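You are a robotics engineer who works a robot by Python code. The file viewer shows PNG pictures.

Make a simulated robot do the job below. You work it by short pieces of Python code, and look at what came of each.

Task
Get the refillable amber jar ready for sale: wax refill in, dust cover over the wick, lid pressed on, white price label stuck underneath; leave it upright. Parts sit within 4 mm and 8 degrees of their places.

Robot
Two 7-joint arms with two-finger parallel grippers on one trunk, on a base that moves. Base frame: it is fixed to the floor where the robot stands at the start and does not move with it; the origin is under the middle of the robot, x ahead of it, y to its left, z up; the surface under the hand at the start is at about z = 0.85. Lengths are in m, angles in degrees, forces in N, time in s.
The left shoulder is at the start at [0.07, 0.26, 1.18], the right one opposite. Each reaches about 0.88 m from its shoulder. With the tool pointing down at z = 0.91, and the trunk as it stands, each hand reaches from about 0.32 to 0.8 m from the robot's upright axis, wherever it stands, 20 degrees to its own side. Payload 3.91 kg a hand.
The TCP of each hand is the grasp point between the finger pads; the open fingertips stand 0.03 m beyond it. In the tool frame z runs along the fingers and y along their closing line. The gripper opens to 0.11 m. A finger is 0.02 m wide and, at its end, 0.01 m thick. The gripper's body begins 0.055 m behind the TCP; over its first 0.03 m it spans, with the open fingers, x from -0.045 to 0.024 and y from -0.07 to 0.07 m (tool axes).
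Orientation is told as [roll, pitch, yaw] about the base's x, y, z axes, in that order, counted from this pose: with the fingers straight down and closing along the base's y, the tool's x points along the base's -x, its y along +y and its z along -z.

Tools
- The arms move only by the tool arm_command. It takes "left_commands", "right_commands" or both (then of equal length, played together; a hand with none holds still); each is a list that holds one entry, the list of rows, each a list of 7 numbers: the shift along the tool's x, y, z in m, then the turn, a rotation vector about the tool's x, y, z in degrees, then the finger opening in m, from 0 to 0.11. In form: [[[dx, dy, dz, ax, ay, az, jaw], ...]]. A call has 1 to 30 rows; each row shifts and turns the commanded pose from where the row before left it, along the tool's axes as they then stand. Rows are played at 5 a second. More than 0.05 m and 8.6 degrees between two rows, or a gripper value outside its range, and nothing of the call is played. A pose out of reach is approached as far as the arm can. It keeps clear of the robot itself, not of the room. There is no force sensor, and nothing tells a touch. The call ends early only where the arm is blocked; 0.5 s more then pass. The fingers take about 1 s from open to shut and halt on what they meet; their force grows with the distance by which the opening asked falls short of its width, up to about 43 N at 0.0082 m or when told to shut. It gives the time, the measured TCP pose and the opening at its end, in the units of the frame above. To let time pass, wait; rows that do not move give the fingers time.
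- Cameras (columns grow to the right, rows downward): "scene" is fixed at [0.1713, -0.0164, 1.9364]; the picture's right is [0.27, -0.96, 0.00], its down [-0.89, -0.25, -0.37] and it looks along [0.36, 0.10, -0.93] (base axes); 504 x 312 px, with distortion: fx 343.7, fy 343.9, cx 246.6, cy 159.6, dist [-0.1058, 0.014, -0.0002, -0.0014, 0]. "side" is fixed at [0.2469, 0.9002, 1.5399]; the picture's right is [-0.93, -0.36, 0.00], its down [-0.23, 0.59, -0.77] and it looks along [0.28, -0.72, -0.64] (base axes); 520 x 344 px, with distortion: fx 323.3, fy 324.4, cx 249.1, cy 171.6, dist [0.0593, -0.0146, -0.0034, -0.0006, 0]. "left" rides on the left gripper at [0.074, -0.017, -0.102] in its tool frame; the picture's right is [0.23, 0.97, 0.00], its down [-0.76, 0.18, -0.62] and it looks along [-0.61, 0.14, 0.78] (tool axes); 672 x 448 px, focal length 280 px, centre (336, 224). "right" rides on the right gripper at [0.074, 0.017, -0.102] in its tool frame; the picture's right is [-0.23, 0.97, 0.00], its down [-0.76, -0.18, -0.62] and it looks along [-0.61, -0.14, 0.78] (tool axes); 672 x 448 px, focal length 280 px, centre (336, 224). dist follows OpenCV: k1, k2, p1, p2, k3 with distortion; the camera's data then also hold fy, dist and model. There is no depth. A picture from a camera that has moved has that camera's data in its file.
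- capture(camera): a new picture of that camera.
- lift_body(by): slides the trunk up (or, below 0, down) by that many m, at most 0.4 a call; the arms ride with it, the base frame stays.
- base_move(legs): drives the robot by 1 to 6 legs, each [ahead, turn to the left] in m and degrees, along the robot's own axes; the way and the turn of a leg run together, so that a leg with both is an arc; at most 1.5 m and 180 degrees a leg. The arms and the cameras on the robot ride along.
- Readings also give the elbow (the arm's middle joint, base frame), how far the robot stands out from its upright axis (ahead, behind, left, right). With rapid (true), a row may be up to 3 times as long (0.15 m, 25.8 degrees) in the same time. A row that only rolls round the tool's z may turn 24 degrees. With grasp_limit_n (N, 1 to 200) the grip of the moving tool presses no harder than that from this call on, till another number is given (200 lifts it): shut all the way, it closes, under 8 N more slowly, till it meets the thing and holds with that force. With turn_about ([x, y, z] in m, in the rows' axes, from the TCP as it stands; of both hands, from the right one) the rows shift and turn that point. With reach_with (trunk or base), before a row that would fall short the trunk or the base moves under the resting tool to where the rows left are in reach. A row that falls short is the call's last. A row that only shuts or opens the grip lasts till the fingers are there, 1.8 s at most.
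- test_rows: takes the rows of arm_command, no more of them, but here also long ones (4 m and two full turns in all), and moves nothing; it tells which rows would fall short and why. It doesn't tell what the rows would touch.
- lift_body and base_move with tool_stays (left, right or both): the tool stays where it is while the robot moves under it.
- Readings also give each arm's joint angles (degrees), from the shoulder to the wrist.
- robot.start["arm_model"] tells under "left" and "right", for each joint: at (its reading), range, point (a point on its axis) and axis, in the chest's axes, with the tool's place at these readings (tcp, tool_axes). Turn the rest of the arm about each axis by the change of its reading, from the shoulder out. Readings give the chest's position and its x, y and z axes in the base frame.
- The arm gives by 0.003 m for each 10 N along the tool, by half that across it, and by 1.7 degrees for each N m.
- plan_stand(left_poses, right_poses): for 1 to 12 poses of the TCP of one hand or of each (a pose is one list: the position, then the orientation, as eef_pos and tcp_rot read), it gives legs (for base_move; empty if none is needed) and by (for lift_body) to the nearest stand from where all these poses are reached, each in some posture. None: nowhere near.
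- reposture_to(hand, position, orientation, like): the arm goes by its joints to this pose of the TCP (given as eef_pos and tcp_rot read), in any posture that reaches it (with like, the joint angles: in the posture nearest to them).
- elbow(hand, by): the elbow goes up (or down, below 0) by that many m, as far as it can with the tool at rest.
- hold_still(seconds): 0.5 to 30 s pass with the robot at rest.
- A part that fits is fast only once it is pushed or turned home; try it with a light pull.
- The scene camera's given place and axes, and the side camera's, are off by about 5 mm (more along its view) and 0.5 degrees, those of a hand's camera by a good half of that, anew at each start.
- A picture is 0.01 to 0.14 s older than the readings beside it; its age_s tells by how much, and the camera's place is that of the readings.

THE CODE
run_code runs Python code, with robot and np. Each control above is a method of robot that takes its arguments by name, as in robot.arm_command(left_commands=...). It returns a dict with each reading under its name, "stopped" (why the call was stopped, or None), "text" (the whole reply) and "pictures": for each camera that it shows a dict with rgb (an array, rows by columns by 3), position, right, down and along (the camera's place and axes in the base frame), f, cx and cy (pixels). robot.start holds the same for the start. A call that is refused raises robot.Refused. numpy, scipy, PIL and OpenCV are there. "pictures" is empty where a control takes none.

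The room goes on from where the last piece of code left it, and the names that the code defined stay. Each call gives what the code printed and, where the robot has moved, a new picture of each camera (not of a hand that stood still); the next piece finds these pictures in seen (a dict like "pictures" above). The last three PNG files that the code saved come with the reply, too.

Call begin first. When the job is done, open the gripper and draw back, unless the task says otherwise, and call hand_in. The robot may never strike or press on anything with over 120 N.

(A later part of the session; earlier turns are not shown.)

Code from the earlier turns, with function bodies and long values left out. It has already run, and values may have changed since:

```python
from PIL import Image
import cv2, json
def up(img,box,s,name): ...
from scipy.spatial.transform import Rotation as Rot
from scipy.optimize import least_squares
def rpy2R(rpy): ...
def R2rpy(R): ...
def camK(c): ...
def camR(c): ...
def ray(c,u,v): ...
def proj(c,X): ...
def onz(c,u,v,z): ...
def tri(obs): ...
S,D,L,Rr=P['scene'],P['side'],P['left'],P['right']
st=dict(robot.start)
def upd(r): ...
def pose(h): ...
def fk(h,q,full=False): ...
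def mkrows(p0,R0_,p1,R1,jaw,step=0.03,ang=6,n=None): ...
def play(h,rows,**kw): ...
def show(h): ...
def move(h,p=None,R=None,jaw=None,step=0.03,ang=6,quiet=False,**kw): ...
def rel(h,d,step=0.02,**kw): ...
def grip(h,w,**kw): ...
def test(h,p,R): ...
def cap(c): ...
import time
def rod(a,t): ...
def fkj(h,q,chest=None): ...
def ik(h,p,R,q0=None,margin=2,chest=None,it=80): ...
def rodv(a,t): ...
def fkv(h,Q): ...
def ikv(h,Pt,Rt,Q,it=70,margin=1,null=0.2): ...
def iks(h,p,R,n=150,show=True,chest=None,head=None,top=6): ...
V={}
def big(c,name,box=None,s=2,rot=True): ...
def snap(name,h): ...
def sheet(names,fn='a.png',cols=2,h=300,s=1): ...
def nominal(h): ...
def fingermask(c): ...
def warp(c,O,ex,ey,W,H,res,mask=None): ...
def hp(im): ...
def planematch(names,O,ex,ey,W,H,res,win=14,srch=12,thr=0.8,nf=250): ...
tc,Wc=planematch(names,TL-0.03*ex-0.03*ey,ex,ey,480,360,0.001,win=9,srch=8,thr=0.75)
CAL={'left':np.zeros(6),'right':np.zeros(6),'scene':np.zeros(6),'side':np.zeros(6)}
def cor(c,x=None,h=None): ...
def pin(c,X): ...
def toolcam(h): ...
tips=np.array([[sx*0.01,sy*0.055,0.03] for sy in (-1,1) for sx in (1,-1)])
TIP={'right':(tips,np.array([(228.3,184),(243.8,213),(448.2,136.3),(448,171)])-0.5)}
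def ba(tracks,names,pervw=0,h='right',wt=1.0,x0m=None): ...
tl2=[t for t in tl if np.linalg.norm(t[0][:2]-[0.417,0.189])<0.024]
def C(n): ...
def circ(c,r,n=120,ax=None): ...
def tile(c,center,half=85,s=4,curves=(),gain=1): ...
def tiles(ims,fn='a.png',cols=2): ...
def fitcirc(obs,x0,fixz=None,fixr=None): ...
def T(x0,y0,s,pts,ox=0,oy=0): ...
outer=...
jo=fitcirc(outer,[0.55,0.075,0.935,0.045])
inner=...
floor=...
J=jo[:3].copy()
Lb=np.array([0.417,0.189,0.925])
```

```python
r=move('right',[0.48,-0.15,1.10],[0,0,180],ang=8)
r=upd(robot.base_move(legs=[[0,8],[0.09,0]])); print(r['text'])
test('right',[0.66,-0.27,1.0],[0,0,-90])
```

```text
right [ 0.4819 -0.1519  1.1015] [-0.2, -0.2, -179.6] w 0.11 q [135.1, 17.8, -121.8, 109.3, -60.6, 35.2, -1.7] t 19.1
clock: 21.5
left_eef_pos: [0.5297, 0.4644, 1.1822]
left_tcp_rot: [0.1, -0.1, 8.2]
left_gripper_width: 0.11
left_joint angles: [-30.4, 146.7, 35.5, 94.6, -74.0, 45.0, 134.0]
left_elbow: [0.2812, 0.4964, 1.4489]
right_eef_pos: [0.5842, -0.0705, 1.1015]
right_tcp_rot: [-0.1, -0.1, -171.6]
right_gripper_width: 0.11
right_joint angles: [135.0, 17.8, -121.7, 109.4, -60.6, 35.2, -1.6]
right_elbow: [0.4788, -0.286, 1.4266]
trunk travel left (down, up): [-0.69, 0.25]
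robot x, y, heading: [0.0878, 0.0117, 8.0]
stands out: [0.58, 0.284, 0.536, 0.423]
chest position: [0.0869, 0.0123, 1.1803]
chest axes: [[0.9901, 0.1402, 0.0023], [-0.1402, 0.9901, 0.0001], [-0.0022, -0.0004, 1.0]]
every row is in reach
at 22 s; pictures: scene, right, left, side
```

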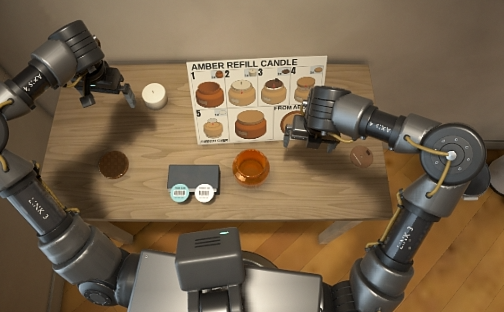

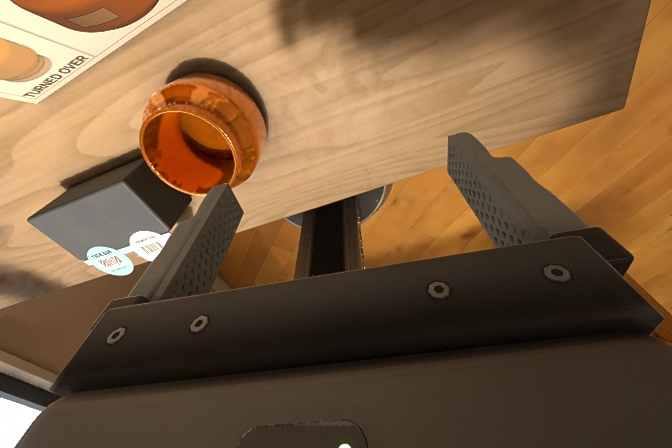

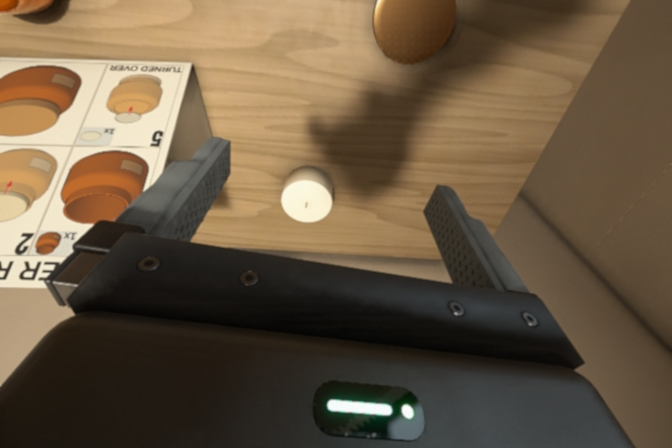

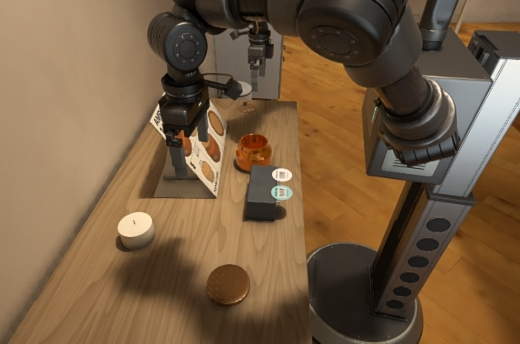

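```python
snap('r10','right')
for n,p,o in [('c1',[0.71,-0.27,0.97],[0,0,-170]),('c2',[0.70,-0.27,0.95],[0,0,-90]),('c3',[0.69,-0.28,0.94],[0,0,-20])]:
    if n=='c1': move('right',[0.66,-0.25,1.06],o)
    r=move('right',p,o,ang=8); snap(n,'right')
    if r['stopped']: break
Cv=np.array([0.708,-0.277,0.853])
tiles([tile(C(n),Cv,half=84,s=4,curves=[circ(Cv,0.04,40)]) for n in ['c1','c2','c3']]+[tile(C('r10'),J,half=84,s=4,curves=[circ(J,0.0467,40)])])
```

```text
right [ 0.6609 -0.25    1.0605] [0.0, 0.1, -170.0] w 0.11 q [131.1, 36.3, -132.2, 100.2, -69.4, 28.8, -34.9] t 23.4
right [ 0.7099 -0.2698  0.9694] [0.0, -0.1, -170.2] w 0.11 q [115.7, 36.4, -129.1, 87.3, -68.0, 21.5, -44.0] t 24.9
right [ 0.7007 -0.2712  0.9489] [-0.1, 0.0, -89.7] w 0.11 q [113.8, 38.1, -128.0, 90.0, -67.3, 18.7, -122.8] t 27.5
right [ 0.6909 -0.2774  0.9404] [0.0, 0.1, -33.0] w 0.11 q [121.7, 33.4, -147.0, 95.1, -50.1, 22.9, -172.5] t 29.8
at 30 s; pictures: scene, right, side, a.png
```

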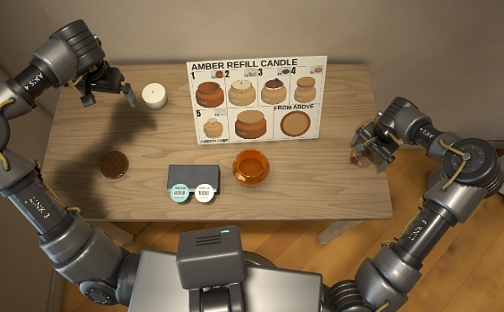

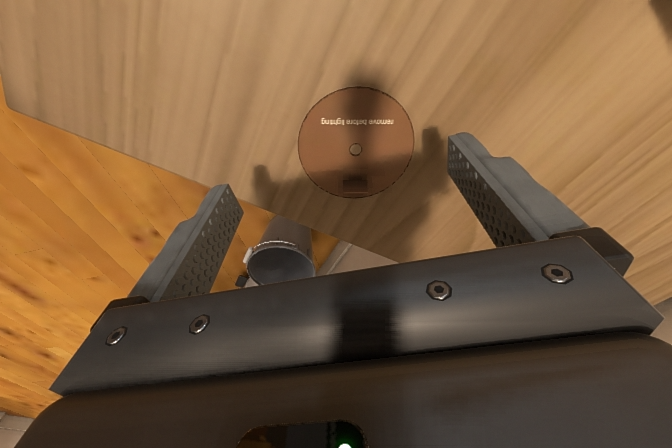

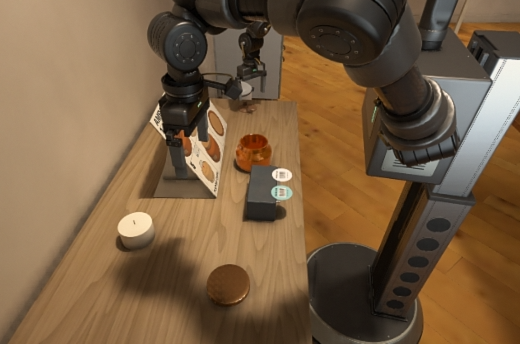

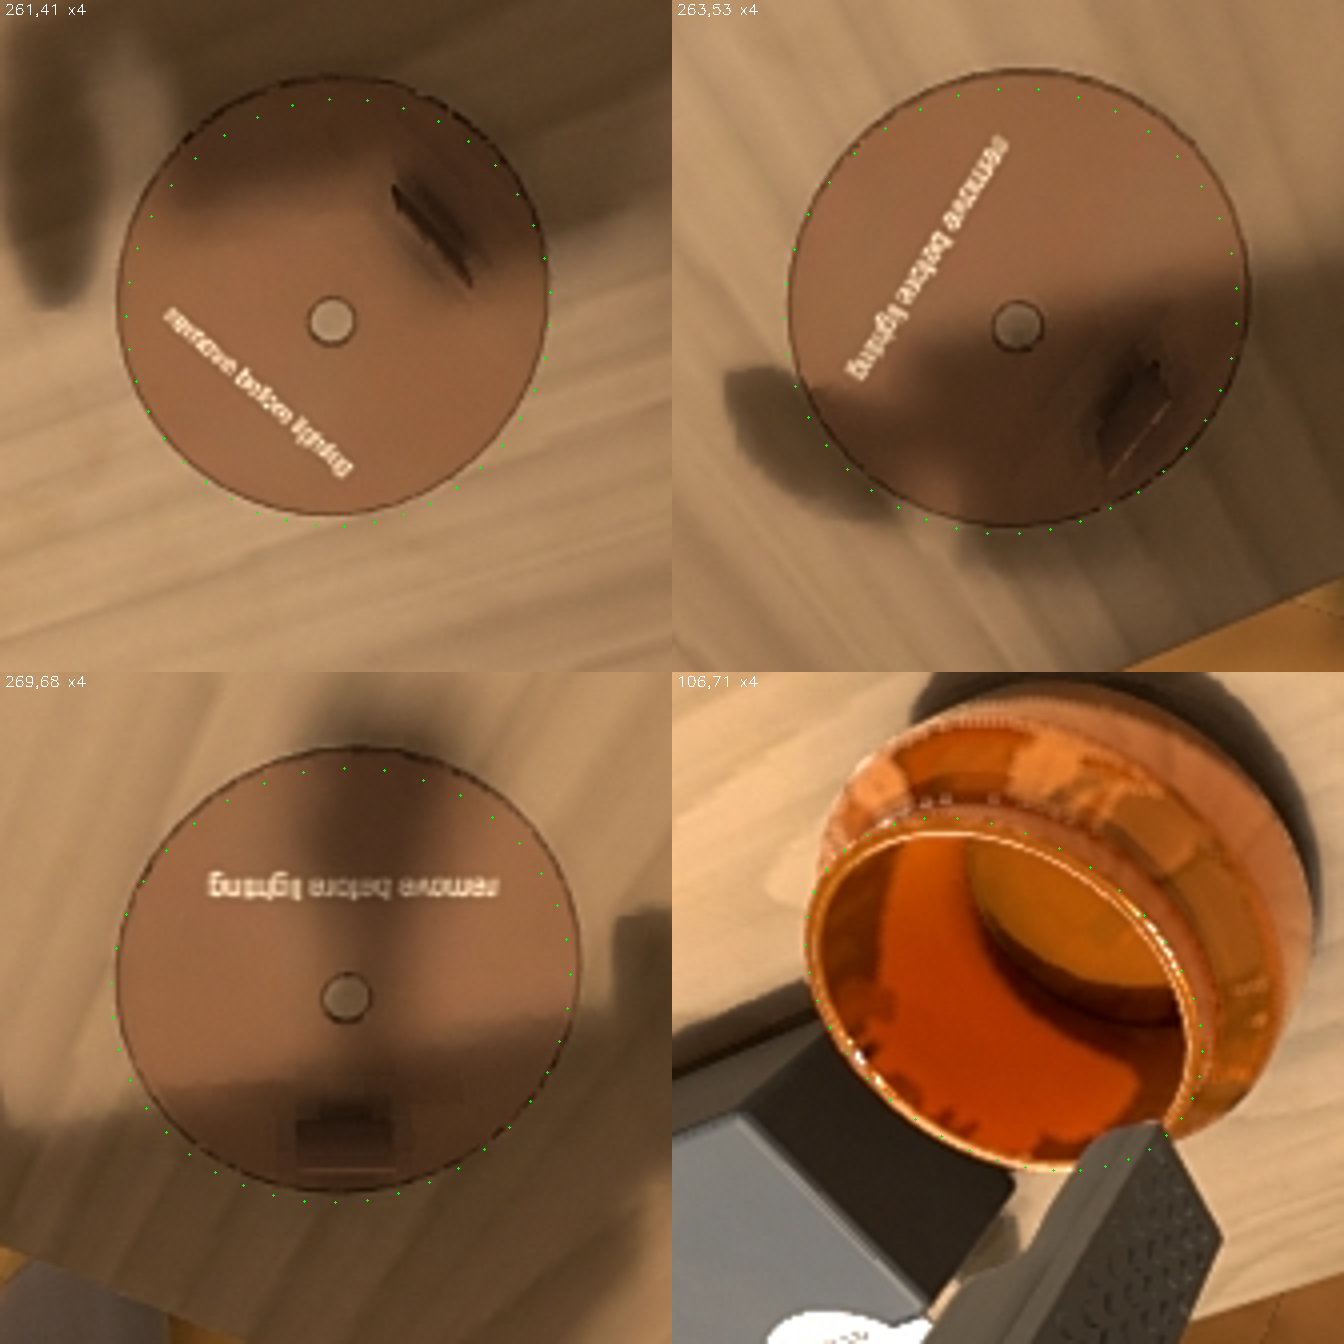

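```python
hole,e=tri([(C('c1'),*T(261,41,4,[(332,322)])[0]),(C('c2'),*T(263,53,4,[(1018,326)],672,0)[0]),(C('c3'),*T(269,68,4,[(346,997)],0,672)[0])]);print('hole',hole,e)
cvo=fitcirc([(C('c1'),T(261,41,4,[(117,300),(333,75),(549,290),(333,515),(180,453),(490,447),(180,145)])),(C('c2'),T(263,53,4,[(787,300),(1020,68),(1251,295),(1020,527),(855,138),(1185,460)],672,0)),(C('c3'),T(269,68,4,[(116,975),(350,746),(581,965),(350,1192),(185,812),(515,1125)],0,672))],[0.708,-0.277,0.853,0.04])
# tab top corners
ta,e=tri([(C('c1'),*T(261,41,4,[(392,200)])[0]),(C('c2'),*T(263,53,4,[(1172,398)],672,0)[0]),(C('c3'),*T(269,68,4,[(398,1170)],0,672)[0])]);print('tabA',ta,e)
tb,e=tri([(C('c1'),*T(261,41,4,[(470,288)])[0]),(C('c2'),*T(263,53,4,[(1110,477)],672,0)[0]),(C('c3'),*T(269,68,4,[(298,1170)],0,672)[0])]);print('tabB',tb,e)
tiles([tile(C(n),(ta+tb)/2,half=28,s=12,curves=[ta,tb],gain=2) for n in ['c1','c2','c3']])
test('left',[0.70,0.47,1.02],[0,0,8])
iks('left',[0.724,0.486,0.92],[0,0,8]);iks('left',[0.5476,0.078,0.97],[0,0,8]);iks('left',[0.5476,0.078,0.97],[0,0,-82]);
```

```text
hole [ 0.7092 -0.2763  0.8473] [array([ 0.3, -0.1]), array([-0.8, -1. ]), array([-0.1,  1.1])]
[ 0.7095 -0.2765  0.8481  0.0415] rms mm 0.7
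tabA [ 0.7339 -0.2876  0.8648] [array([1.6, 1.1]), array([-0. , -1.8]), array([0.4, 0.7])]
tabB [ 0.7203 -0.3001  0.8661] [array([ 0.3, -0.4]), array([-1.2, -0.8]), array([0. , 1.2])]
left hand would fall short: row 3, 4, 5 (row 3: joint 2, 5 at its end (1 is at the shoulder); short by 0.024 m and 0.0 degrees; another posture of the arm reaches the last pose; with reach_with the robot looks for a place from which the rows are in reach)
left [0.724 0.486 0.92 ] [0. 0. 8.]
    [75, 6, -10, 19, 72, -102, -75] m 12 elbow [0.49 0.36 1.11]
    [75, 16, 14, 18, -73, -100, 54] m 11 elbow [0.46 0.44 1.12]
    [98, 8, 140, 32, 65, 47, -137] m 7 elbow [0.48 0.4  1.21]
    [98, 14, -143, 31, -66, 47, 114] m 4 elbow [0.48 0.4  1.21]
    [59, 9, 6, 55, 0, -114, -11] m 1 elbow [0.44 0.39 1.01]
left [0.548 0.078 0.97 ] [0. 0. 8.]
    [122, -6, -125, 103, -46, 24, -163] m 9 elbow [0.45 0.26 1.37]
left [0.548 0.078 0.97 ] [  0.   0. -82.]
    [116, -2, -116, 102, -59, 21, 104] m 21 elbow [0.47 0.29 1.33]
at 30 s; pictures: scene, side, a.png
```

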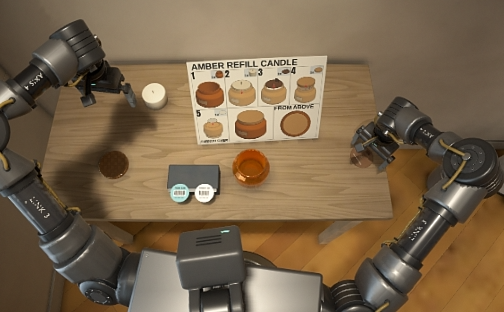

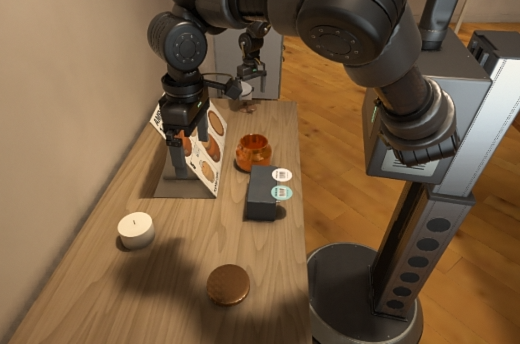

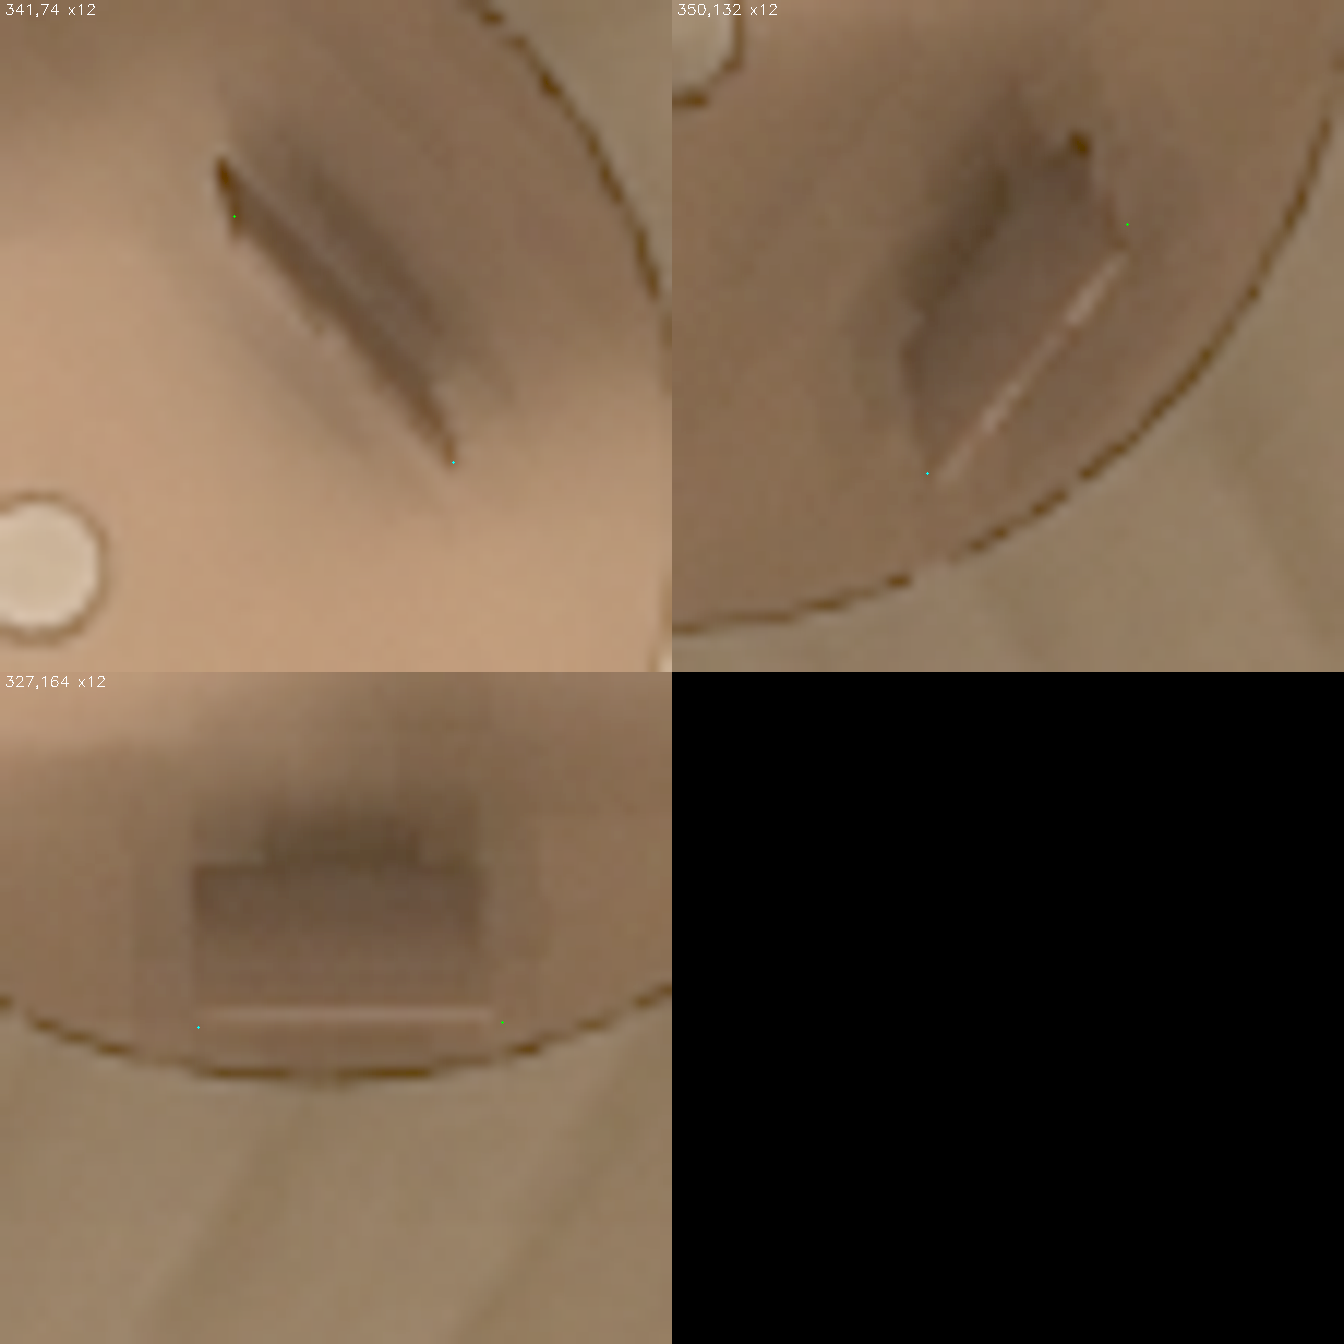

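```python
r=move('right',[0.62,-0.27,1.05],[0,0,-90],ang=8)
for p in ([0.724,0.486,0.915],[0.724,0.486,1.02],[0.44,0.53,0.885],[0.5476,0.078,0.97]):
    iks('left',p,[0,0,-90],top=3)
print('turned base')
for p in ([0.724,0.486,0.915],[0.724,0.486,1.02],[0.44,0.53,0.885],[0.5476,0.078,0.97]):
    iks('left',p,[0,0,-90],top=3,chest=[0.14,0.03,1.15],head=20)
```

```text
right [ 0.6204 -0.2699  1.051 ] [0.0, -0.3, -90.1] w 0.11 q [131.1, 43.8, -126.9, 110.3, -74.4, 24.4, -111.5] t 31.8
left [0.724 0.486 0.915] [  0.   0. -90.]
    [74, 16, 14, 19, -72, -100, -45] m 12 elbow [0.46 0.44 1.11]
    [98, 7, 141, 33, 63, 47, 124] m 6 elbow [0.48 0.4  1.21]
    [97, 14, -143, 31, -65, 46, 16] m 4 elbow [0.48 0.4  1.2 ]
left [0.724 0.486 1.02 ] [  0.   0. -90.]
    [89, 17, 14, 5, -75, -104, -41] m 3 elbow [0.46 0.45 1.21]
    [108, 9, 146, 33, 68, 58, 127] m 1 elbow [0.47 0.41 1.27]
left [0.44  0.53  0.885] [  0.   0. -90.]
    [110, -1, 125, 115, 51, 5, 63] m 22 elbow [0.48 0.35 1.3 ]
    [-50, 128, 16, 116, -45, 6, 42] m 16 elbow [0.28 0.6  1.31]
    [111, 66, -126, 114, -72, 1, 37] m 12 elbow [0.24 0.64 1.23]
left [0.548 0.078 0.97 ] [  0.   0. -90.]
    [116, -2, -116, 102, -58, 21, 96] m 21 elbow [0.47 0.28 1.34]
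turned base
left [0.724 0.486 0.915] [  0.   0. -90.]
    [80, 3, 9, 12, -76, -99, -39] m 8 elbow [0.46 0.45 1.11]
    [101, 1, -142, 34, -65, 48, 19] m 5 elbow [0.48 0.41 1.2 ]
    [100, -6, 142, 33, 67, 48, 128] m 5 elbow [0.48 0.41 1.19]
left [0.724 0.486 1.02 ] [  0.   0. -90.]
    [92, 3, 17, 3, -73, -108, -40] m 1 elbow [0.46 0.46 1.19]
left [0.44  0.53  0.885] [  0.   0. -90.]
    [113, 51, -126, 117, -68, 5, 43] m 16 elbow [0.25 0.64 1.24]
    [-55, 137, 32, 118, -50, 8, 45] m 10 elbow [0.27 0.61 1.29]
    [117, -15, 132, 118, 48, 8, 63] m 8 elbow [0.46 0.35 1.3 ]
left [0.548 0.078 0.97 ] [  0.   0. -90.]
    [121, -15, -109, 98, -58, 26, 96] m 8 elbow [0.45 0.29 1.33]
at 32 s; pictures: scene, right, side
```

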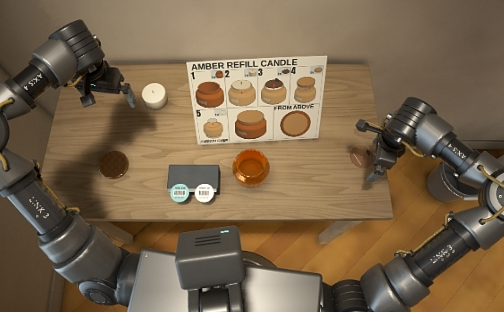

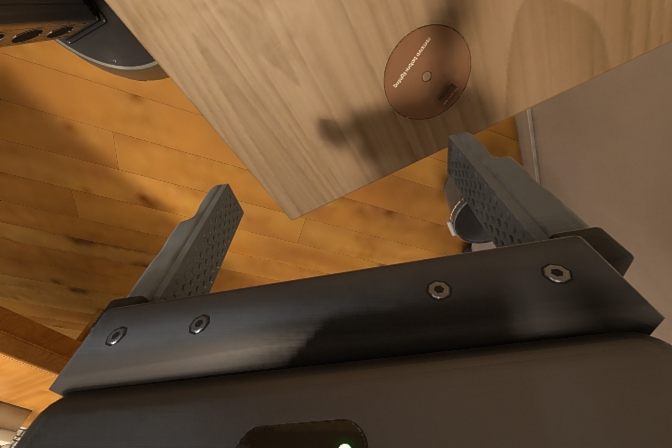

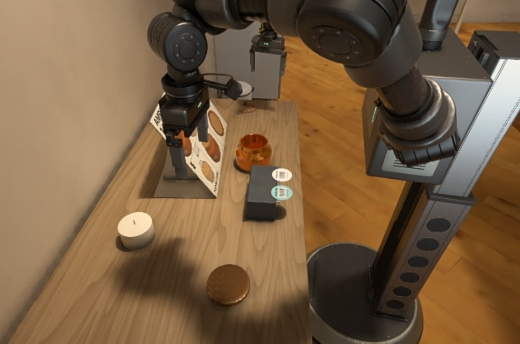

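```python
r=upd(robot.base_move(legs=[[0.04,0]])); print(st['robot x, y, heading'])
qs=iks('left',[0.60,0.45,1.14],[0,0,-90])
q=[q for q in qs if q[0]>90 and q[2]<-90][0]
r=upd(robot.reposture_to(hand='left',position=[0.60,0.45,1.14],orientation=[0,0,-90],like=[float(x) for x in q])); show('left')
test('left',[0.724,0.486,0.92],[0,0,-90])
```

```text
[0.1303, 0.0174, 7.9]
left [0.6  0.45 1.14] [  0.   0. -90.]
    [139, -12, 130, 95, 59, 45, 94] m 11 elbow [0.42 0.26 1.45]
    [140, 33, -137, 92, -75, 39, 39] m 9 elbow [0.36 0.51 1.42]
    [-41, 146, 46, 92, -77, 38, 38] m 1 elbow [0.36 0.51 1.41]
left [0.5991 0.4503 1.1417] [0.0, -0.2, -90.4] w 0.11 q [140.8, 33.6, -137.2, 93.3, -74.1, 39.6, 39.5] t 39.9
every row is in reach
at 40 s; pictures: scene, right, left, side
```

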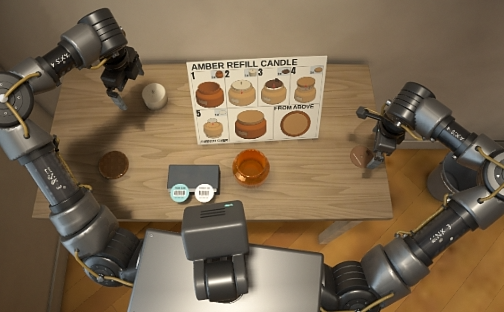

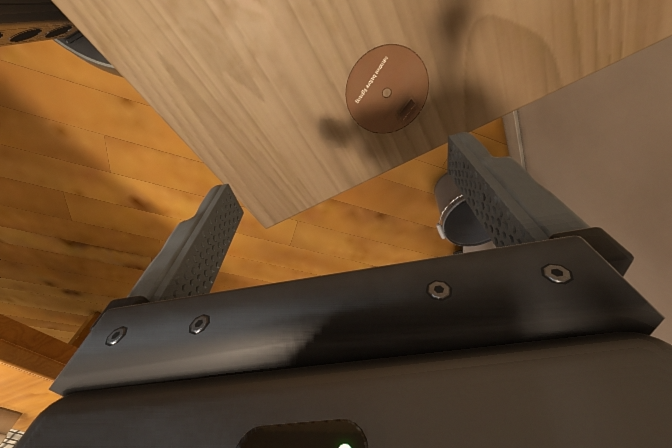

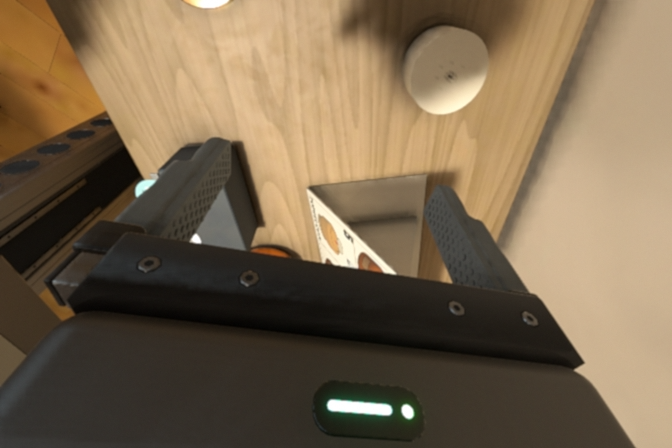

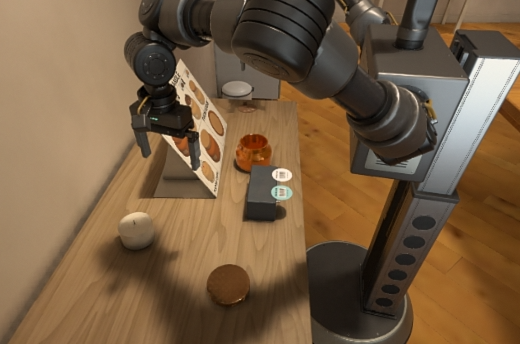

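```python
snap('l0','left'); snap('c4','right')
seq=[('w1',[0.70,0.48,1.00],[0,0,-90]),('w2',[0.70,0.48,1.00],[0,0,-170]),('w3',[0.69,0.48,0.99],[0,0,5]),('w4',[0.62,0.47,0.95],[0,0,5]),
('d1',[0.45,0.53,0.98],[0,0,-10]),('d2',[0.45,0.54,0.97],[0,0,-90]),('d3',[0.47,0.53,0.97],[0,0,-180])]
for n,p,o in seq:
    if n=='w3': move('left',p,[0,0,-80],ang=8,quiet=True)
    r=move('left',p,o,ang=8); snap(n,'left')
    if r['stopped']: break
sheet([s[0] for s in seq if s[0] in V])
```

```text
left [0.7006 0.4805 0.9979] [-0.2, 0.1, -89.9] w 0.11 q [115.6, 27.3, -135.5, 67.1, -68.1, 33.3, 29.3] t 41.8
left [0.7008 0.48   1.001 ] [-0.2, 0.2, -169.6] w 0.11 q [115.5, 27.9, -133.8, 67.7, -69.2, 31.9, -50.7] t 44.4
left [0.6893 0.4803 0.9898] [-0.3, 0.5, 5.1] w 0.11 q [111.8, 31.4, -124.5, 68.0, -76.0, 26.1, 121.2] t 49.8
left [0.6217 0.4722 0.9502] [-0.1, -0.2, 4.9] w 0.11 q [111.2, 42.9, -121.2, 92.3, -72.8, 14.5, 134.3] t 50.9
left [0.4494 0.53   0.98  ] [0.4, 0.1, -10.1] w 0.11 q [130.8, 69.0, -128.0, 123.2, -83.5, 11.5, 122.0] t 52.9
left [0.4481 0.5398 0.9691] [-0.3, -0.2, -90.1] w 0.11 q [129.4, 70.0, -129.1, 121.2, -82.3, 10.2, 39.2] t 55.3
left [0.4716 0.5294 0.9701] [-0.1, 0.2, 179.9] w 0.11 q [129.1, 65.5, -131.2, 119.1, -78.3, 10.8, -49.0] t 58.2
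at 58 s; pictures: scene, left, side, a.png
```

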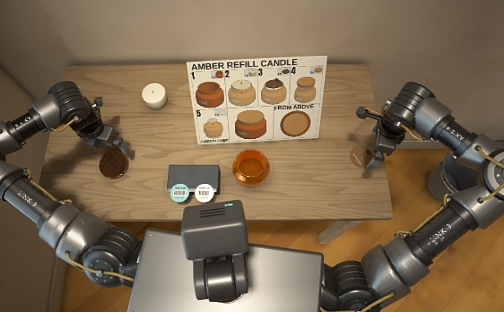

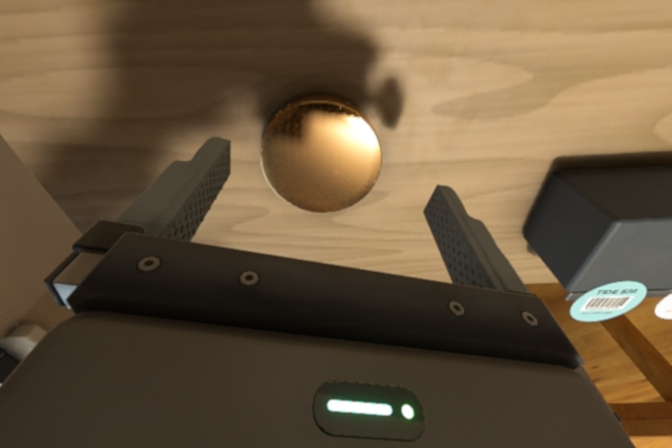

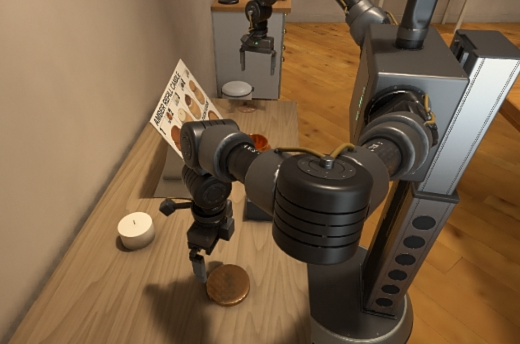

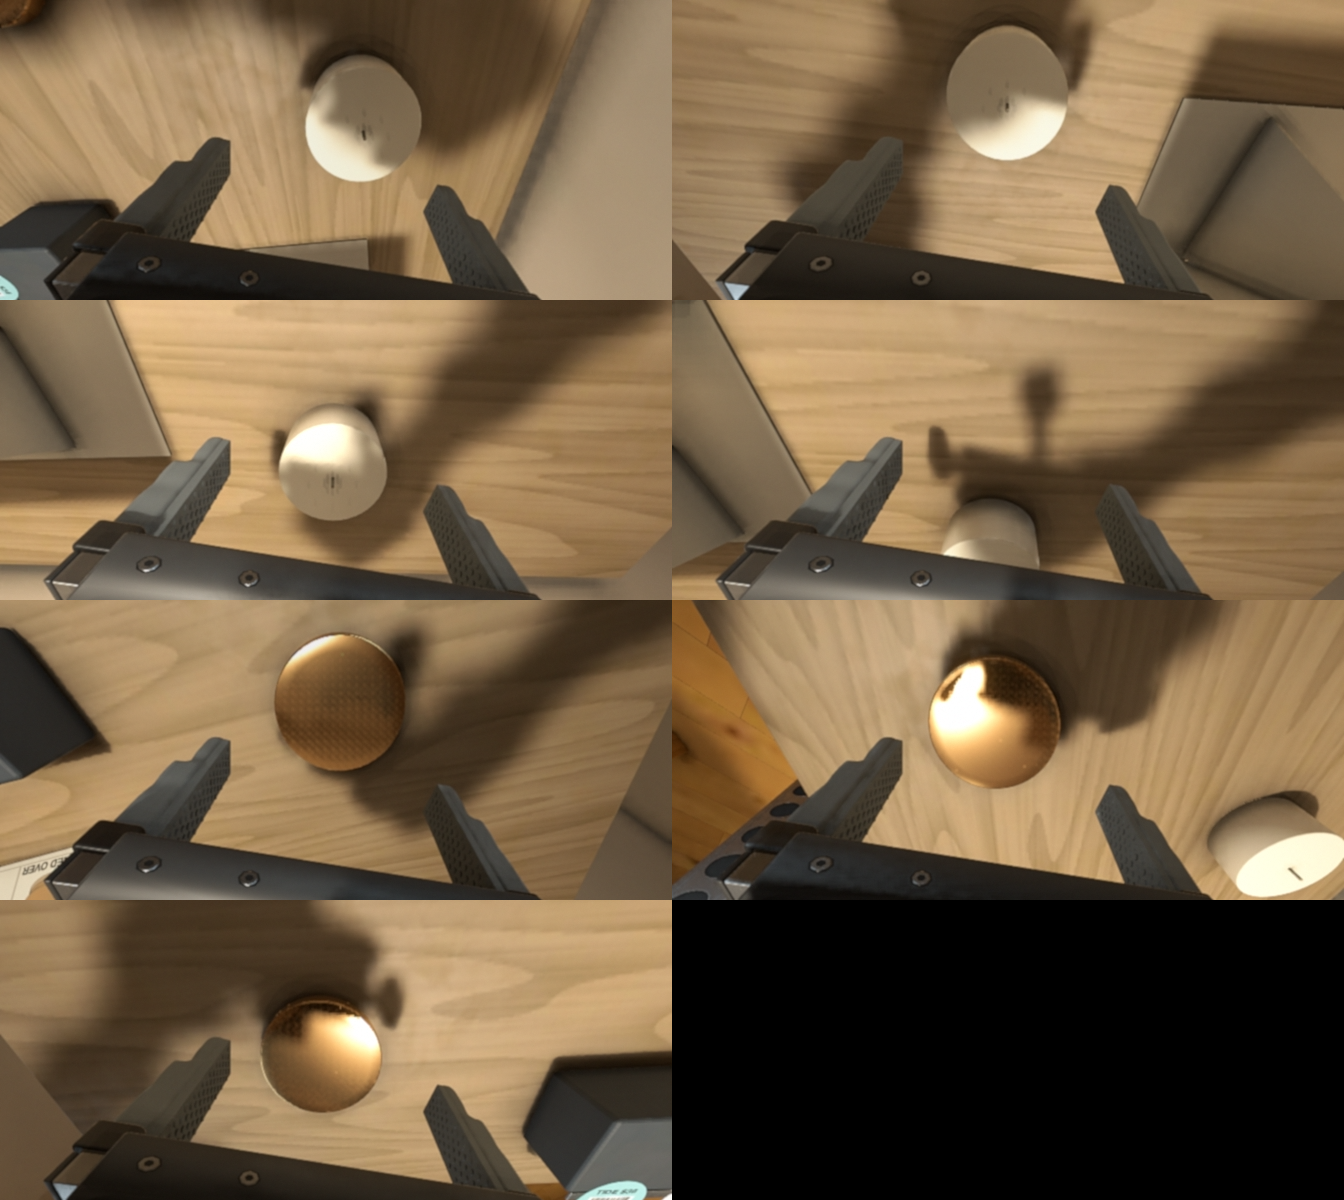

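```python
tabpoly=np.array([onz(S,*p,0.85) for p in [(36,216),(389,215),(370,68),(67,68)]]); print(tabpoly)
def cyl(c,r,z0,z1): return np.vstack([circ([c[0],c[1],z0],r,24),circ([c[0],c[1],z1],r,24)])
OBJ=[cyl([0.5476,0.078],0.068,0.85,0.945),cyl([0.724,0.486],0.05,0.85,0.915),cyl([0.441,0.53],0.058,0.85,0.875),cyl([0.7095,-0.2765],0.048,0.85,0.87),
 np.array([[x,y,z] for x,y in [(0.385,0.135),(0.52,0.17),(0.47,0.34),(0.34,0.30)] for z in (0.85,0.935)]),
 np.array([[0.585,0.29,0.85],[0.73,-0.135,0.85],[0.92,-0.07,0.85],[0.775,0.36,0.85],[0.735,0.34,1.125],[0.885,-0.08,1.125]])]
def objmask(c):
    m=fingermask(c)
    for O in OBJ:
        # dense points, so that parts behind the camera are dropped
        i,j=np.triu_indices(len(O),1); Pp=np.vstack([O[i]*t+O[j]*(1-t) for t in np.linspace(0,1,6)])
        Y=(Pp-c['position'])@np.array(c['along']); Pp=Pp[Y>0.02]
        if len(Pp)>2: cv2.fillConvexPoly(m,cv2.convexHull(np.clip(pin(c,Pp),-5000,5000).astype(np.int32)),0)
    return m
O_=np.array([1.1,0.9,0.85]);EX=np.array([0,-1.,0]);EY=np.array([-1.,0,0]);RES=0.001;WW,HH=1350,900
tm=np.zeros((HH,WW),np.uint8);cv2.fillPoly(tm,[np.c_[(tabpoly-O_)@EX/RES,(tabpoly-O_)@EY/RES].astype(np.int32)],1)
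def hp2(im):
    g=np.log(cv2.cvtColor(im,cv2.COLOR_RGB2GRAY).astype(np.float32)+8); return cv2.GaussianBlur(g,(0,0),1.0)-cv2.GaussianBlur(g,(0,0),3)
def tablematch(names,win=20,srch=8,thr=0.7):
    Ws={};k=2*(win+srch//2)+1
    for n in names:
        c=C(n);im,m,uv=warp(c,O_,EX,EY,WW,HH,RES,objmask(c))
        g=np.stack(np.meshgrid(np.arange(WW),np.arange(HH)),-1)*RES; d=np.linalg.norm(O_+g[...,:1]*EX+g[...,1:]*EY-c['position'],axis=2)
        Ws[n]=(hp2(im),cv2.erode(m*tm*(d<0.48).astype(np.uint8),np.ones((k,k),np.uint8),borderValue=0),c)
    out=[]
    for ia,a in enumerate(names):
        for b in names[ia+1:]:
            M=Ws[a][1]&Ws[b][1]
            for y in range(40,HH-40,24):
                for x in range(40,WW-40,24):
                    if not M[y,x]: continue
                    r=cv2.matchTemplate(Ws[b][0][y-win-srch:y+win+srch+1,x-win-srch:x+win+srch+1],Ws[a][0][y-win:y+win+1,x-win:x+win+1],cv2.TM_CCOEFF_NORMED)
                    _,mx,_,(i,j)=cv2.minMaxLoc(r)
                    if mx<thr or min(i,j)<1 or max(i,j)>=2*srch: continue
                    g=np.array([(r[j,i+1]-r[j,i-1])/2,(r[j+1,i]-r[j-1,i])/2]);o=(r[j+1,i+1]+r[j-1,i-1]-r[j+1,i-1]-r[j-1,i+1])/4
                    Hh=-np.array([[r[j,i+1]-2*mx+r[j,i-1],o],[o,r[j+1,i]-2*mx+r[j-1,i]]]);ev,E=np.linalg.eigh(Hh)
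                    if ev[1]<0.03: continue
                    d=np.clip(np.linalg.solve(Hh+0.005*np.eye(2),g),-1,1)
                    Xa=O_+x*RES*EX+y*RES*EY;Xb=O_+(x+i-srch+d[0])*RES*EX+(y+j-srch+d[1])*RES*EY
                    Wt=(np.sqrt(np.maximum(ev-0.03*ev[1],0)/(1.02-mx))[:,None]*E.T)@np.array([EX[:2],EY[:2]])
                    out.append((a,b,pin(Ws[a][2],Xa)[0],pin(Ws[b][2],Xb)[0],Wt))
    return out
tcL=toolcam('left'); print(pin(tcL,tips))
im=V['w3']['rgb']
tiles([tile(V['w3'],(220,160),35,10),tile(V['w3'],(440,200),35,10)])
ln=['l0','w1','w2','w3','w4','d1','d2','d3']; rn=['r2','r3','r4','r5','r6','r7','r8','r9','r10','c1','c2','c3','c4']
t=time.time(); mt=tablematch(ln+rn); print(len(mt),time.time()-t)
from collections import Counter; print(Counter((m[0],m[1]) for m in mt))
```

```text
[[ 0.2085  0.7214  0.85  ]
 [ 0.5314 -0.399   0.85  ]
 [ 1.0963 -0.2585  0.85  ]
 [ 0.7773  0.8956  0.85  ]]
[[230.2959 140.3683]
 [230.3433 175.8464]
 [438.0589 184.8936]
 [422.7805 213.7153]]
470 8.553907632827759
Counter({('r5', 'r10'): 24, ('l0', 'w1'): 19, ('r10', 'c4'): 19, ('l0', 'w2'): 16, ('l0', 'd3'): 16, ('r3', 'r10'): 14, ('l0', 'r8'): 13, ('w2', 'w3'): 12, ('w3', 'w4'): 12, ('r3', 'r5'): 12, ('r6', 'r10'): 12, ('r10', 'c1'): 12, ('c2', 'c4'): 12, ('c1', 'c4'): 11, ('w2', 'w4'): 10, ('w3', 'd2'): 10, ('l0', 'd1'): 9, ('d1', 'd3'): 8, ('r3', 'r7'): 8, ('r5', 'r6'): 8, ('r5', 'r7'): 8, ('r7', 'r10'): 8, ('l0', 'd2'): 7, ('d3', 'r8'): 7, ('r5', 'r8'): 7, ('r10', 'c2'): 7, ('w1', 'd3'): 6, ('w2', 'd1'): 6, ('w4', 'd1'): 6, ('w4', 'd2'): 6, ('r3', 'r8'): 6, ('r6', 'r7'): 6, ('r7', 'c1'): 6, ('r8', 'r10'): 6, ('r9', 'r10'): 6, ('l0', 'w4'): 5, ('w1', 'w2'): 5, ('d1', 'd2'): 5, ('r2', 'r7'): 5, ('r5', 'c4'): 5, ('c1', 'c2'): 5, ('r2', 'r3'): 4, ('r3', 'r9'): 4, ('r5',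 'c2'): 4, ('l0', 'w3'): 3, ('l0', 'r5'): 3, ('w1', 'd1'): 3, ('w1', 'd2'): 3, ('d2', 'd3'): 3, ('r2', 'r10'): 3, ('r2', 'c1'): 3, ('r3', 'r6'): 3, ('r3', 'c1'): 3, ('r3', 'c4'): 3, ('r4', 'r9'): 3, ('r6', 'r8'): 3, ('r6', 'r9'): 3, ('r7', 'r8'): 3, ('r10', 'c3'): 3, ('c1', 'c3'): 3, ('c3', 'c4'): 3, ('l0', 'r2'): 2, ('l0', 'r4'): 2, ('w2', 'r8'): 2, ('r3', 'c2'): 2, ('r4', 'r6'): 2, ('r5', 'c1'): 2, ('r9', 'c1'): 2, ('l0', 'r3'): 1, ('w1', 'w3'): 1, ('w1', 'r2'): 1, ('w2', 'd2'): 1, ('w2', 'r3'): 1, ('w2', 'r5'): 1, ('r2', 'r6'): 1, ('r5', 'r9'): 1})
at 58 s; pictures: a.png
```

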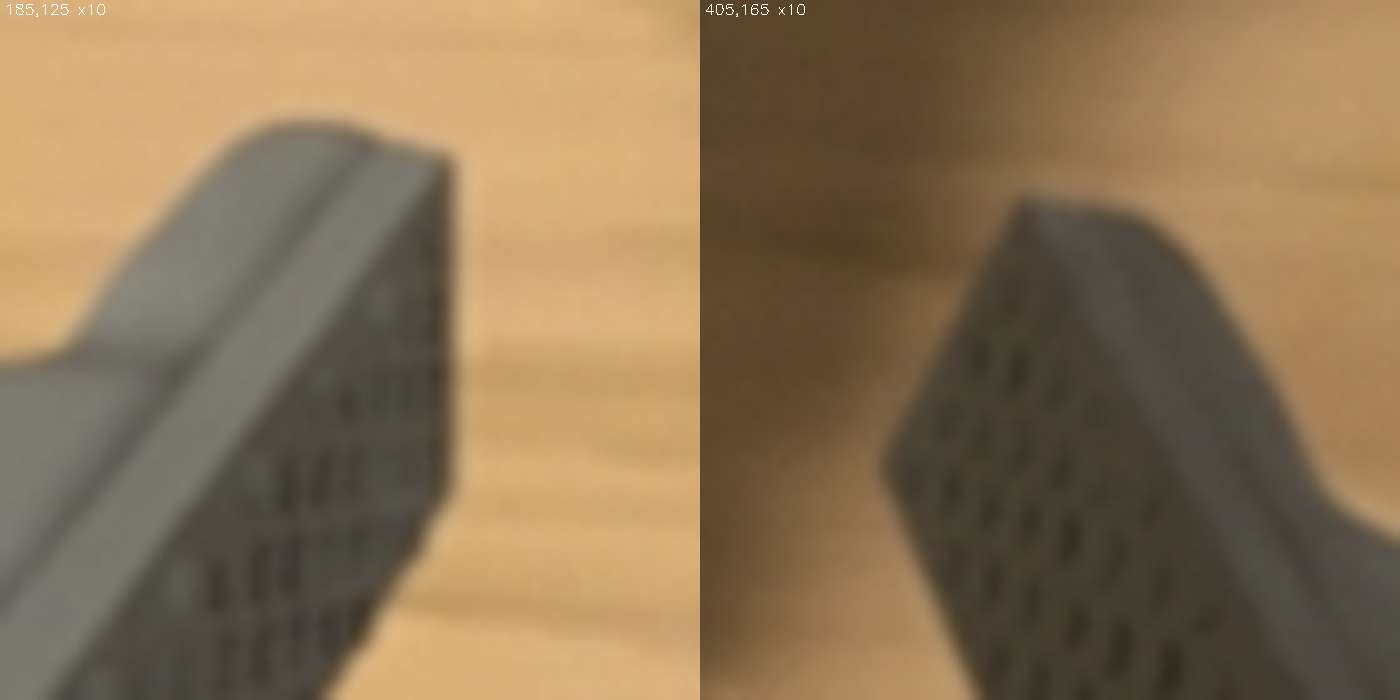

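```python
tips2=np.array([[sx*0.0095,sy*0.055,0.03] for sy in (-1,1) for sx in (1,-1)])
TIP['left']=(tips2,np.array([(230.5,140.5),(230.5,174.3),(437.3,184.8),(423,212)])-0.5); TIP['right']=(tips2,TIP['right'][1])
def onzv(c,uv,z):
    r=np.c_[(uv[:,0]-c['cx'])/c['f'],(uv[:,1]-c['cy'])/c['f'],np.ones(len(uv))]@camR(c); return c['position']+r*((z-c['position'][2])/r[:,2])[:,None]
def joint(mt,tracks,wt=1.0,fixz=None):
    nm=sorted(set([m[0] for m in mt]+[m[1] for m in mt]+[o[0] for t in tracks for o in t[1]])); ix={n:i for i,n in enumerate(nm)}
    A=np.array([ix[m[0]] for m in mt]);B=np.array([ix[m[1]] for m in mt]);UA=np.array([m[2] for m in mt]);UB=np.array([m[3] for m in mt]);Wt=np.array([m[4] for m in mt])
    ob=np.array([(i,ix[n],u,v) for i,t in enumerate(tracks) for n,u,v in t[1]]);oi=ob[:,0].astype(int);ov=ob[:,1].astype(int)
    hid=np.array([0 if V[n]['hand']=='left' else 1 for n in nm]);RC=np.array([camR(V[n]) for n in nm]);PC=np.array([V[n]['position'] for n in nm]);tc_={h:toolcam(h) for h in ('left','right')}
    def nr(uv): return np.c_[(uv[:,0]-336)/280.2,(uv[:,1]-224)/280.2,np.ones(len(uv))]
    rob=lambda e: np.sign(e)*np.sqrt(np.log1p(e**2))
    def f(x,dbg=False):
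        d=x[:12].reshape(2,6)[hid]+x[13:].reshape(-1,6); z=0.85+x[12]
        Pn=PC+np.einsum('nji,nj->ni',RC,d[:,:3]);Rn=Rot.from_rotvec(d[:,3:]).as_matrix()@RC
        def on(I,U):
            r=np.einsum('nj,nji->ni',nr(U),Rn[I]);return (Pn[I]+r*((z-Pn[I,2])/r[:,2])[:,None])[:,:2]
        e=np.einsum('nij,nj->ni',Wt,on(A,UA)-on(B,UB))*1000/0.3
        r=np.einsum('nj,nji->ni',nr(ob[:,2:]),Rn[ov]);r/=np.linalg.norm(r,axis=1)[:,None];M=np.eye(3)-r[:,:,None]*r[:,None,:]
        AA=np.zeros((len(tracks),3,3));bb=np.zeros((len(tracks),3));np.add.at(AA,oi,M);np.add.at(bb,oi,np.einsum('nij,nj->ni',M,Pn[ov]))
        X=np.linalg.solve(AA,bb[...,None])[...,0];Y=np.einsum('nij,nj->ni',Rn[ov],X[oi]-Pn[ov]);e2=(Y[:,:2]/Y[:,2:]-nr(ob[:,2:])[:,:2])*280/0.3
        tp=[(pin(cor(tc_[h],x[6*k:6*k+6]),TIP[h][0])-TIP[h][1]).ravel() for k,h in enumerate(('left','right'))]
        if dbg: print('med',np.median(np.abs(e),0),np.median(np.abs(e2)),'tips',np.round(tp,1))
        return np.concatenate([rob(e.ravel()),rob(e2.ravel()),(x[:12].reshape(2,6)/np.array([.004]*3+[.005]*3)).ravel(),[x[12]/(1e-5 if fixz else 0.01)],(x[13:].reshape(-1,6)/np.array([.0006]*3+[.0015]*3)).ravel(),tp[0]*wt,tp[1]*wt])
    x0=np.r_[CAL['left'],CAL['right'],np.zeros(1+6*len(nm))]
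    s=least_squares(f,x0,x_scale=0.001,max_nfev=40);f(s.x,True)
    for k in (0,1): print(s.x[6*k:6*k+3]*1000,np.degrees(s.x[6*k+3:6*k+6]))
    print('z',0.85+s.x[12],'sd',np.sqrt(np.diag(np.linalg.inv(s.jac.T@s.jac)))[:13]*1000,'perview',np.sqrt((s.x[13:].reshape(-1,6)**2).mean(0))*1000)
    return s.x,{n:s.x[13+6*i:19+6*i] for n,i in ix.items()}
for wt,fz in [(0,0),(1,0),(1,1)]:
    xx,PV=joint(mt,tc+tl2,wt,fz)
```

```text
med [0.1093 0.2194] 0.13793183891827646 tips [[ 2.  -0.8  1.8 -1.5 -2.2 -1.6 -2.  -1.9]
 [ 1.7 -1.7  1.5 -2.2 -3.9  0.1 -4.   0.5]]
[-0.3139  1.5185 -3.5027] [ 0.2171 -0.2493 -0.0643]
[0.095  0.9893 4.6415] [ 0.0891 -0.1496  0.0737]
z 0.8509463626485675 sd [0.3462 0.7401 0.8876 1.134  1.0824 1.0128 0.2477 0.697  0.761  0.7246 0.7265 0.6538 1.0164] perview [0.4005 0.453  0.4218 0.9057 0.6408 0.9622]
med [0.1046 0.213 ] 0.14318186331878832 tips [[ 0.7  0.4  0.6  0.  -1.   0.  -1.  -0.1]
 [ 0.9 -0.   0.9 -0.4 -1.9  1.1 -2.2  2. ]]
[-0.3705  0.3669 -1.6229] [ 0.2123 -0.2585 -0.0527]
[-0.1299 -0.0163  6.4236] [ 0.0586 -0.1356  0.0502]
z 0.8489971504479878 sd [0.272  0.3118 0.414  1.1148 1.0718 0.9884 0.2038 0.257  0.3412 0.7169 0.721  0.6308 0.3871] perview [0.4021 0.4709 0.4878 1.0391 0.6393 0.9662]
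med [0.1011 0.2194] 0.139900369675768 tips [[ 1.1  0.1  1.  -0.4 -1.3 -0.4 -1.3 -0.6]
 [ 1.4 -0.6  1.3 -1.  -2.4  0.7 -2.6  1.4]]
[-0.3574  0.6437 -2.2389] [ 0.2344 -0.252  -0.0567]
[-0.1523  0.3526  5.8222] [ 0.0696 -0.136   0.0518]
z 0.8499993483253634 sd [0.2725 0.2928 0.3394 1.1098 1.0713 0.9871 0.2041 0.2125 0.2505 0.7145 0.7218 0.6308 0.01  ] perview [0.4234 0.4552 0.4685 0.994  0.6396 0.943 ]
at 58 s; pictures: none, as the robot has not moved
```

```python
CAL['left']=xx[:6].copy();CAL['right']=xx[6:12].copy()
def C(n): return cor(V[n],CAL[V[n]['hand']]+PV.get(n,0))
def edgefit(names,x0,rng=0.004,fixz=None,fixr=None,sel=None,n=90,it=3,cams=None,ax=None,pol=0,quiet=False):
    x=np.array(x0,float); cs=cams or [C(k) for k in names]
    for k in range(it):
        obs=[]
        for c in cs:
            img=cv2.GaussianBlur(c['rgb'].astype(np.float32),(0,0),0.6); m=fingermask(c) if c.get('w',0.11)>0.1 else np.ones((448,672),np.uint8); pts=[]
            th=np.linspace(0,2*np.pi,n,endpoint=False); rr=np.linspace(-rng,rng,41)/(1+k*0.5)
            for t in th:
                d=np.array([np.cos(t),np.sin(t),0])
                if sel is not None and not sel(c,x,d): continue
                uv=pin(c,x[:3]+np.outer(x[3]+rr,d)).astype(np.float32)
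                if uv.min()<2 or uv[:,0].max()>669 or uv[:,1].max()>445 or not m[int(uv[20,1]),int(uv[20,0])]: continue
                pr=cv2.remap(img,uv[None,:,0],uv[None,:,1],cv2.INTER_CUBIC)[0]; gg=np.gradient(pr,axis=0)
                g=np.linalg.norm(gg,axis=1) if pol==0 else pol*gg.sum(1); i=g.argmax()
                if 1<i<39 and g[i]*40/np.linalg.norm(uv[0]-uv[-1])>10: pts.append(uv[i])
            obs.append((c,np.array(pts).reshape(-1,2)))
        def f(y):
            z=y[2] if fixz is None else fixz; r=y[3] if fixr is None else fixr
            return np.concatenate([np.linalg.norm(onzv(c,p,z)[:,:2]-y[:2],axis=1)-r for c,p in obs])*1000
        s=least_squares(f,x,loss='cauchy',f_scale=0.3,x_scale=0.001);x=s.x.copy()
        if fixz is not None: x[2]=fixz
        if fixr is not None: x[3]=fixr
    if not quiet: print(x,'n',[len(p) for c,p in obs],'med mm',np.median(np.abs(s.fun)).round(2))
    return x
far=lambda c,x,d: d[:2]@(x[:2]-c['position'][:2])/np.linalg.norm(x[:2]-c['position'][:2])>-0.35
near=lambda c,x,d: d[:2]@(x[:2]-c['position'][:2])/np.linalg.norm(x[:2]-c['position'][:2])<-0.7
wx=edgefit(['w1','w2','w3','d2'],[0.724,0.486,0.903,0.04],rng=0.006,sel=far,it=4)
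ld=edgefit(['d1','d2','d3'],[0.441,0.53,0.866,0.05],rng=0.006,sel=far,it=4)
cvo=edgefit(['c1','c2','c3','c4'],[0.7095,-0.2765,0.85,0.041],rng=0.003)
jo=edgefit(['r3','r5','r6','r7','r8','r9','r10'],[0.5476,0.078,0.94,0.0467],rng=0.002,sel=lambda c,x,d: d[:2]@(x[:2]-c['position'][:2])/np.linalg.norm(x[:2]-c['position'][:2])>0.3)
lb=edgefit(['r4','r7','r8'],[0.417,0.189,0.925,0.03],rng=0.004,pol=-1)
tiles([tile(C(n),wx[:3],half=75,s=3,curves=[circ(wx[:3],wx[3],50),circ([wx[0],wx[1],0.85],wx[3],50)]) for n in ['w1','w3','d2']]+[tile(C(n),ld[:3],half=75,s=3,curves=[circ(ld[:3],ld[3],50),circ([ld[0],ld[1],0.85],ld[3],50)]) for n in ['d1','d2','d3']],cols=3)
```

```text
[0.7192 0.4874 0.9033 0.0413] n [54, 47, 51, 40] med mm 0.32
[0.4405 0.5332 0.8641 0.0492] n [51, 49, 55] med mm 0.38
[ 0.7091 -0.2758  0.8506  0.0413] n [90, 90, 88, 88] med mm 0.12
[0.5468 0.0784 0.9408 0.0465] n [34, 33, 33, 28, 26, 24, 26] med mm 0.31
[0.4171 0.1902 0.9255 0.0292] n [90, 87, 59] med mm 0.15
at 58 s; pictures: a.png
```

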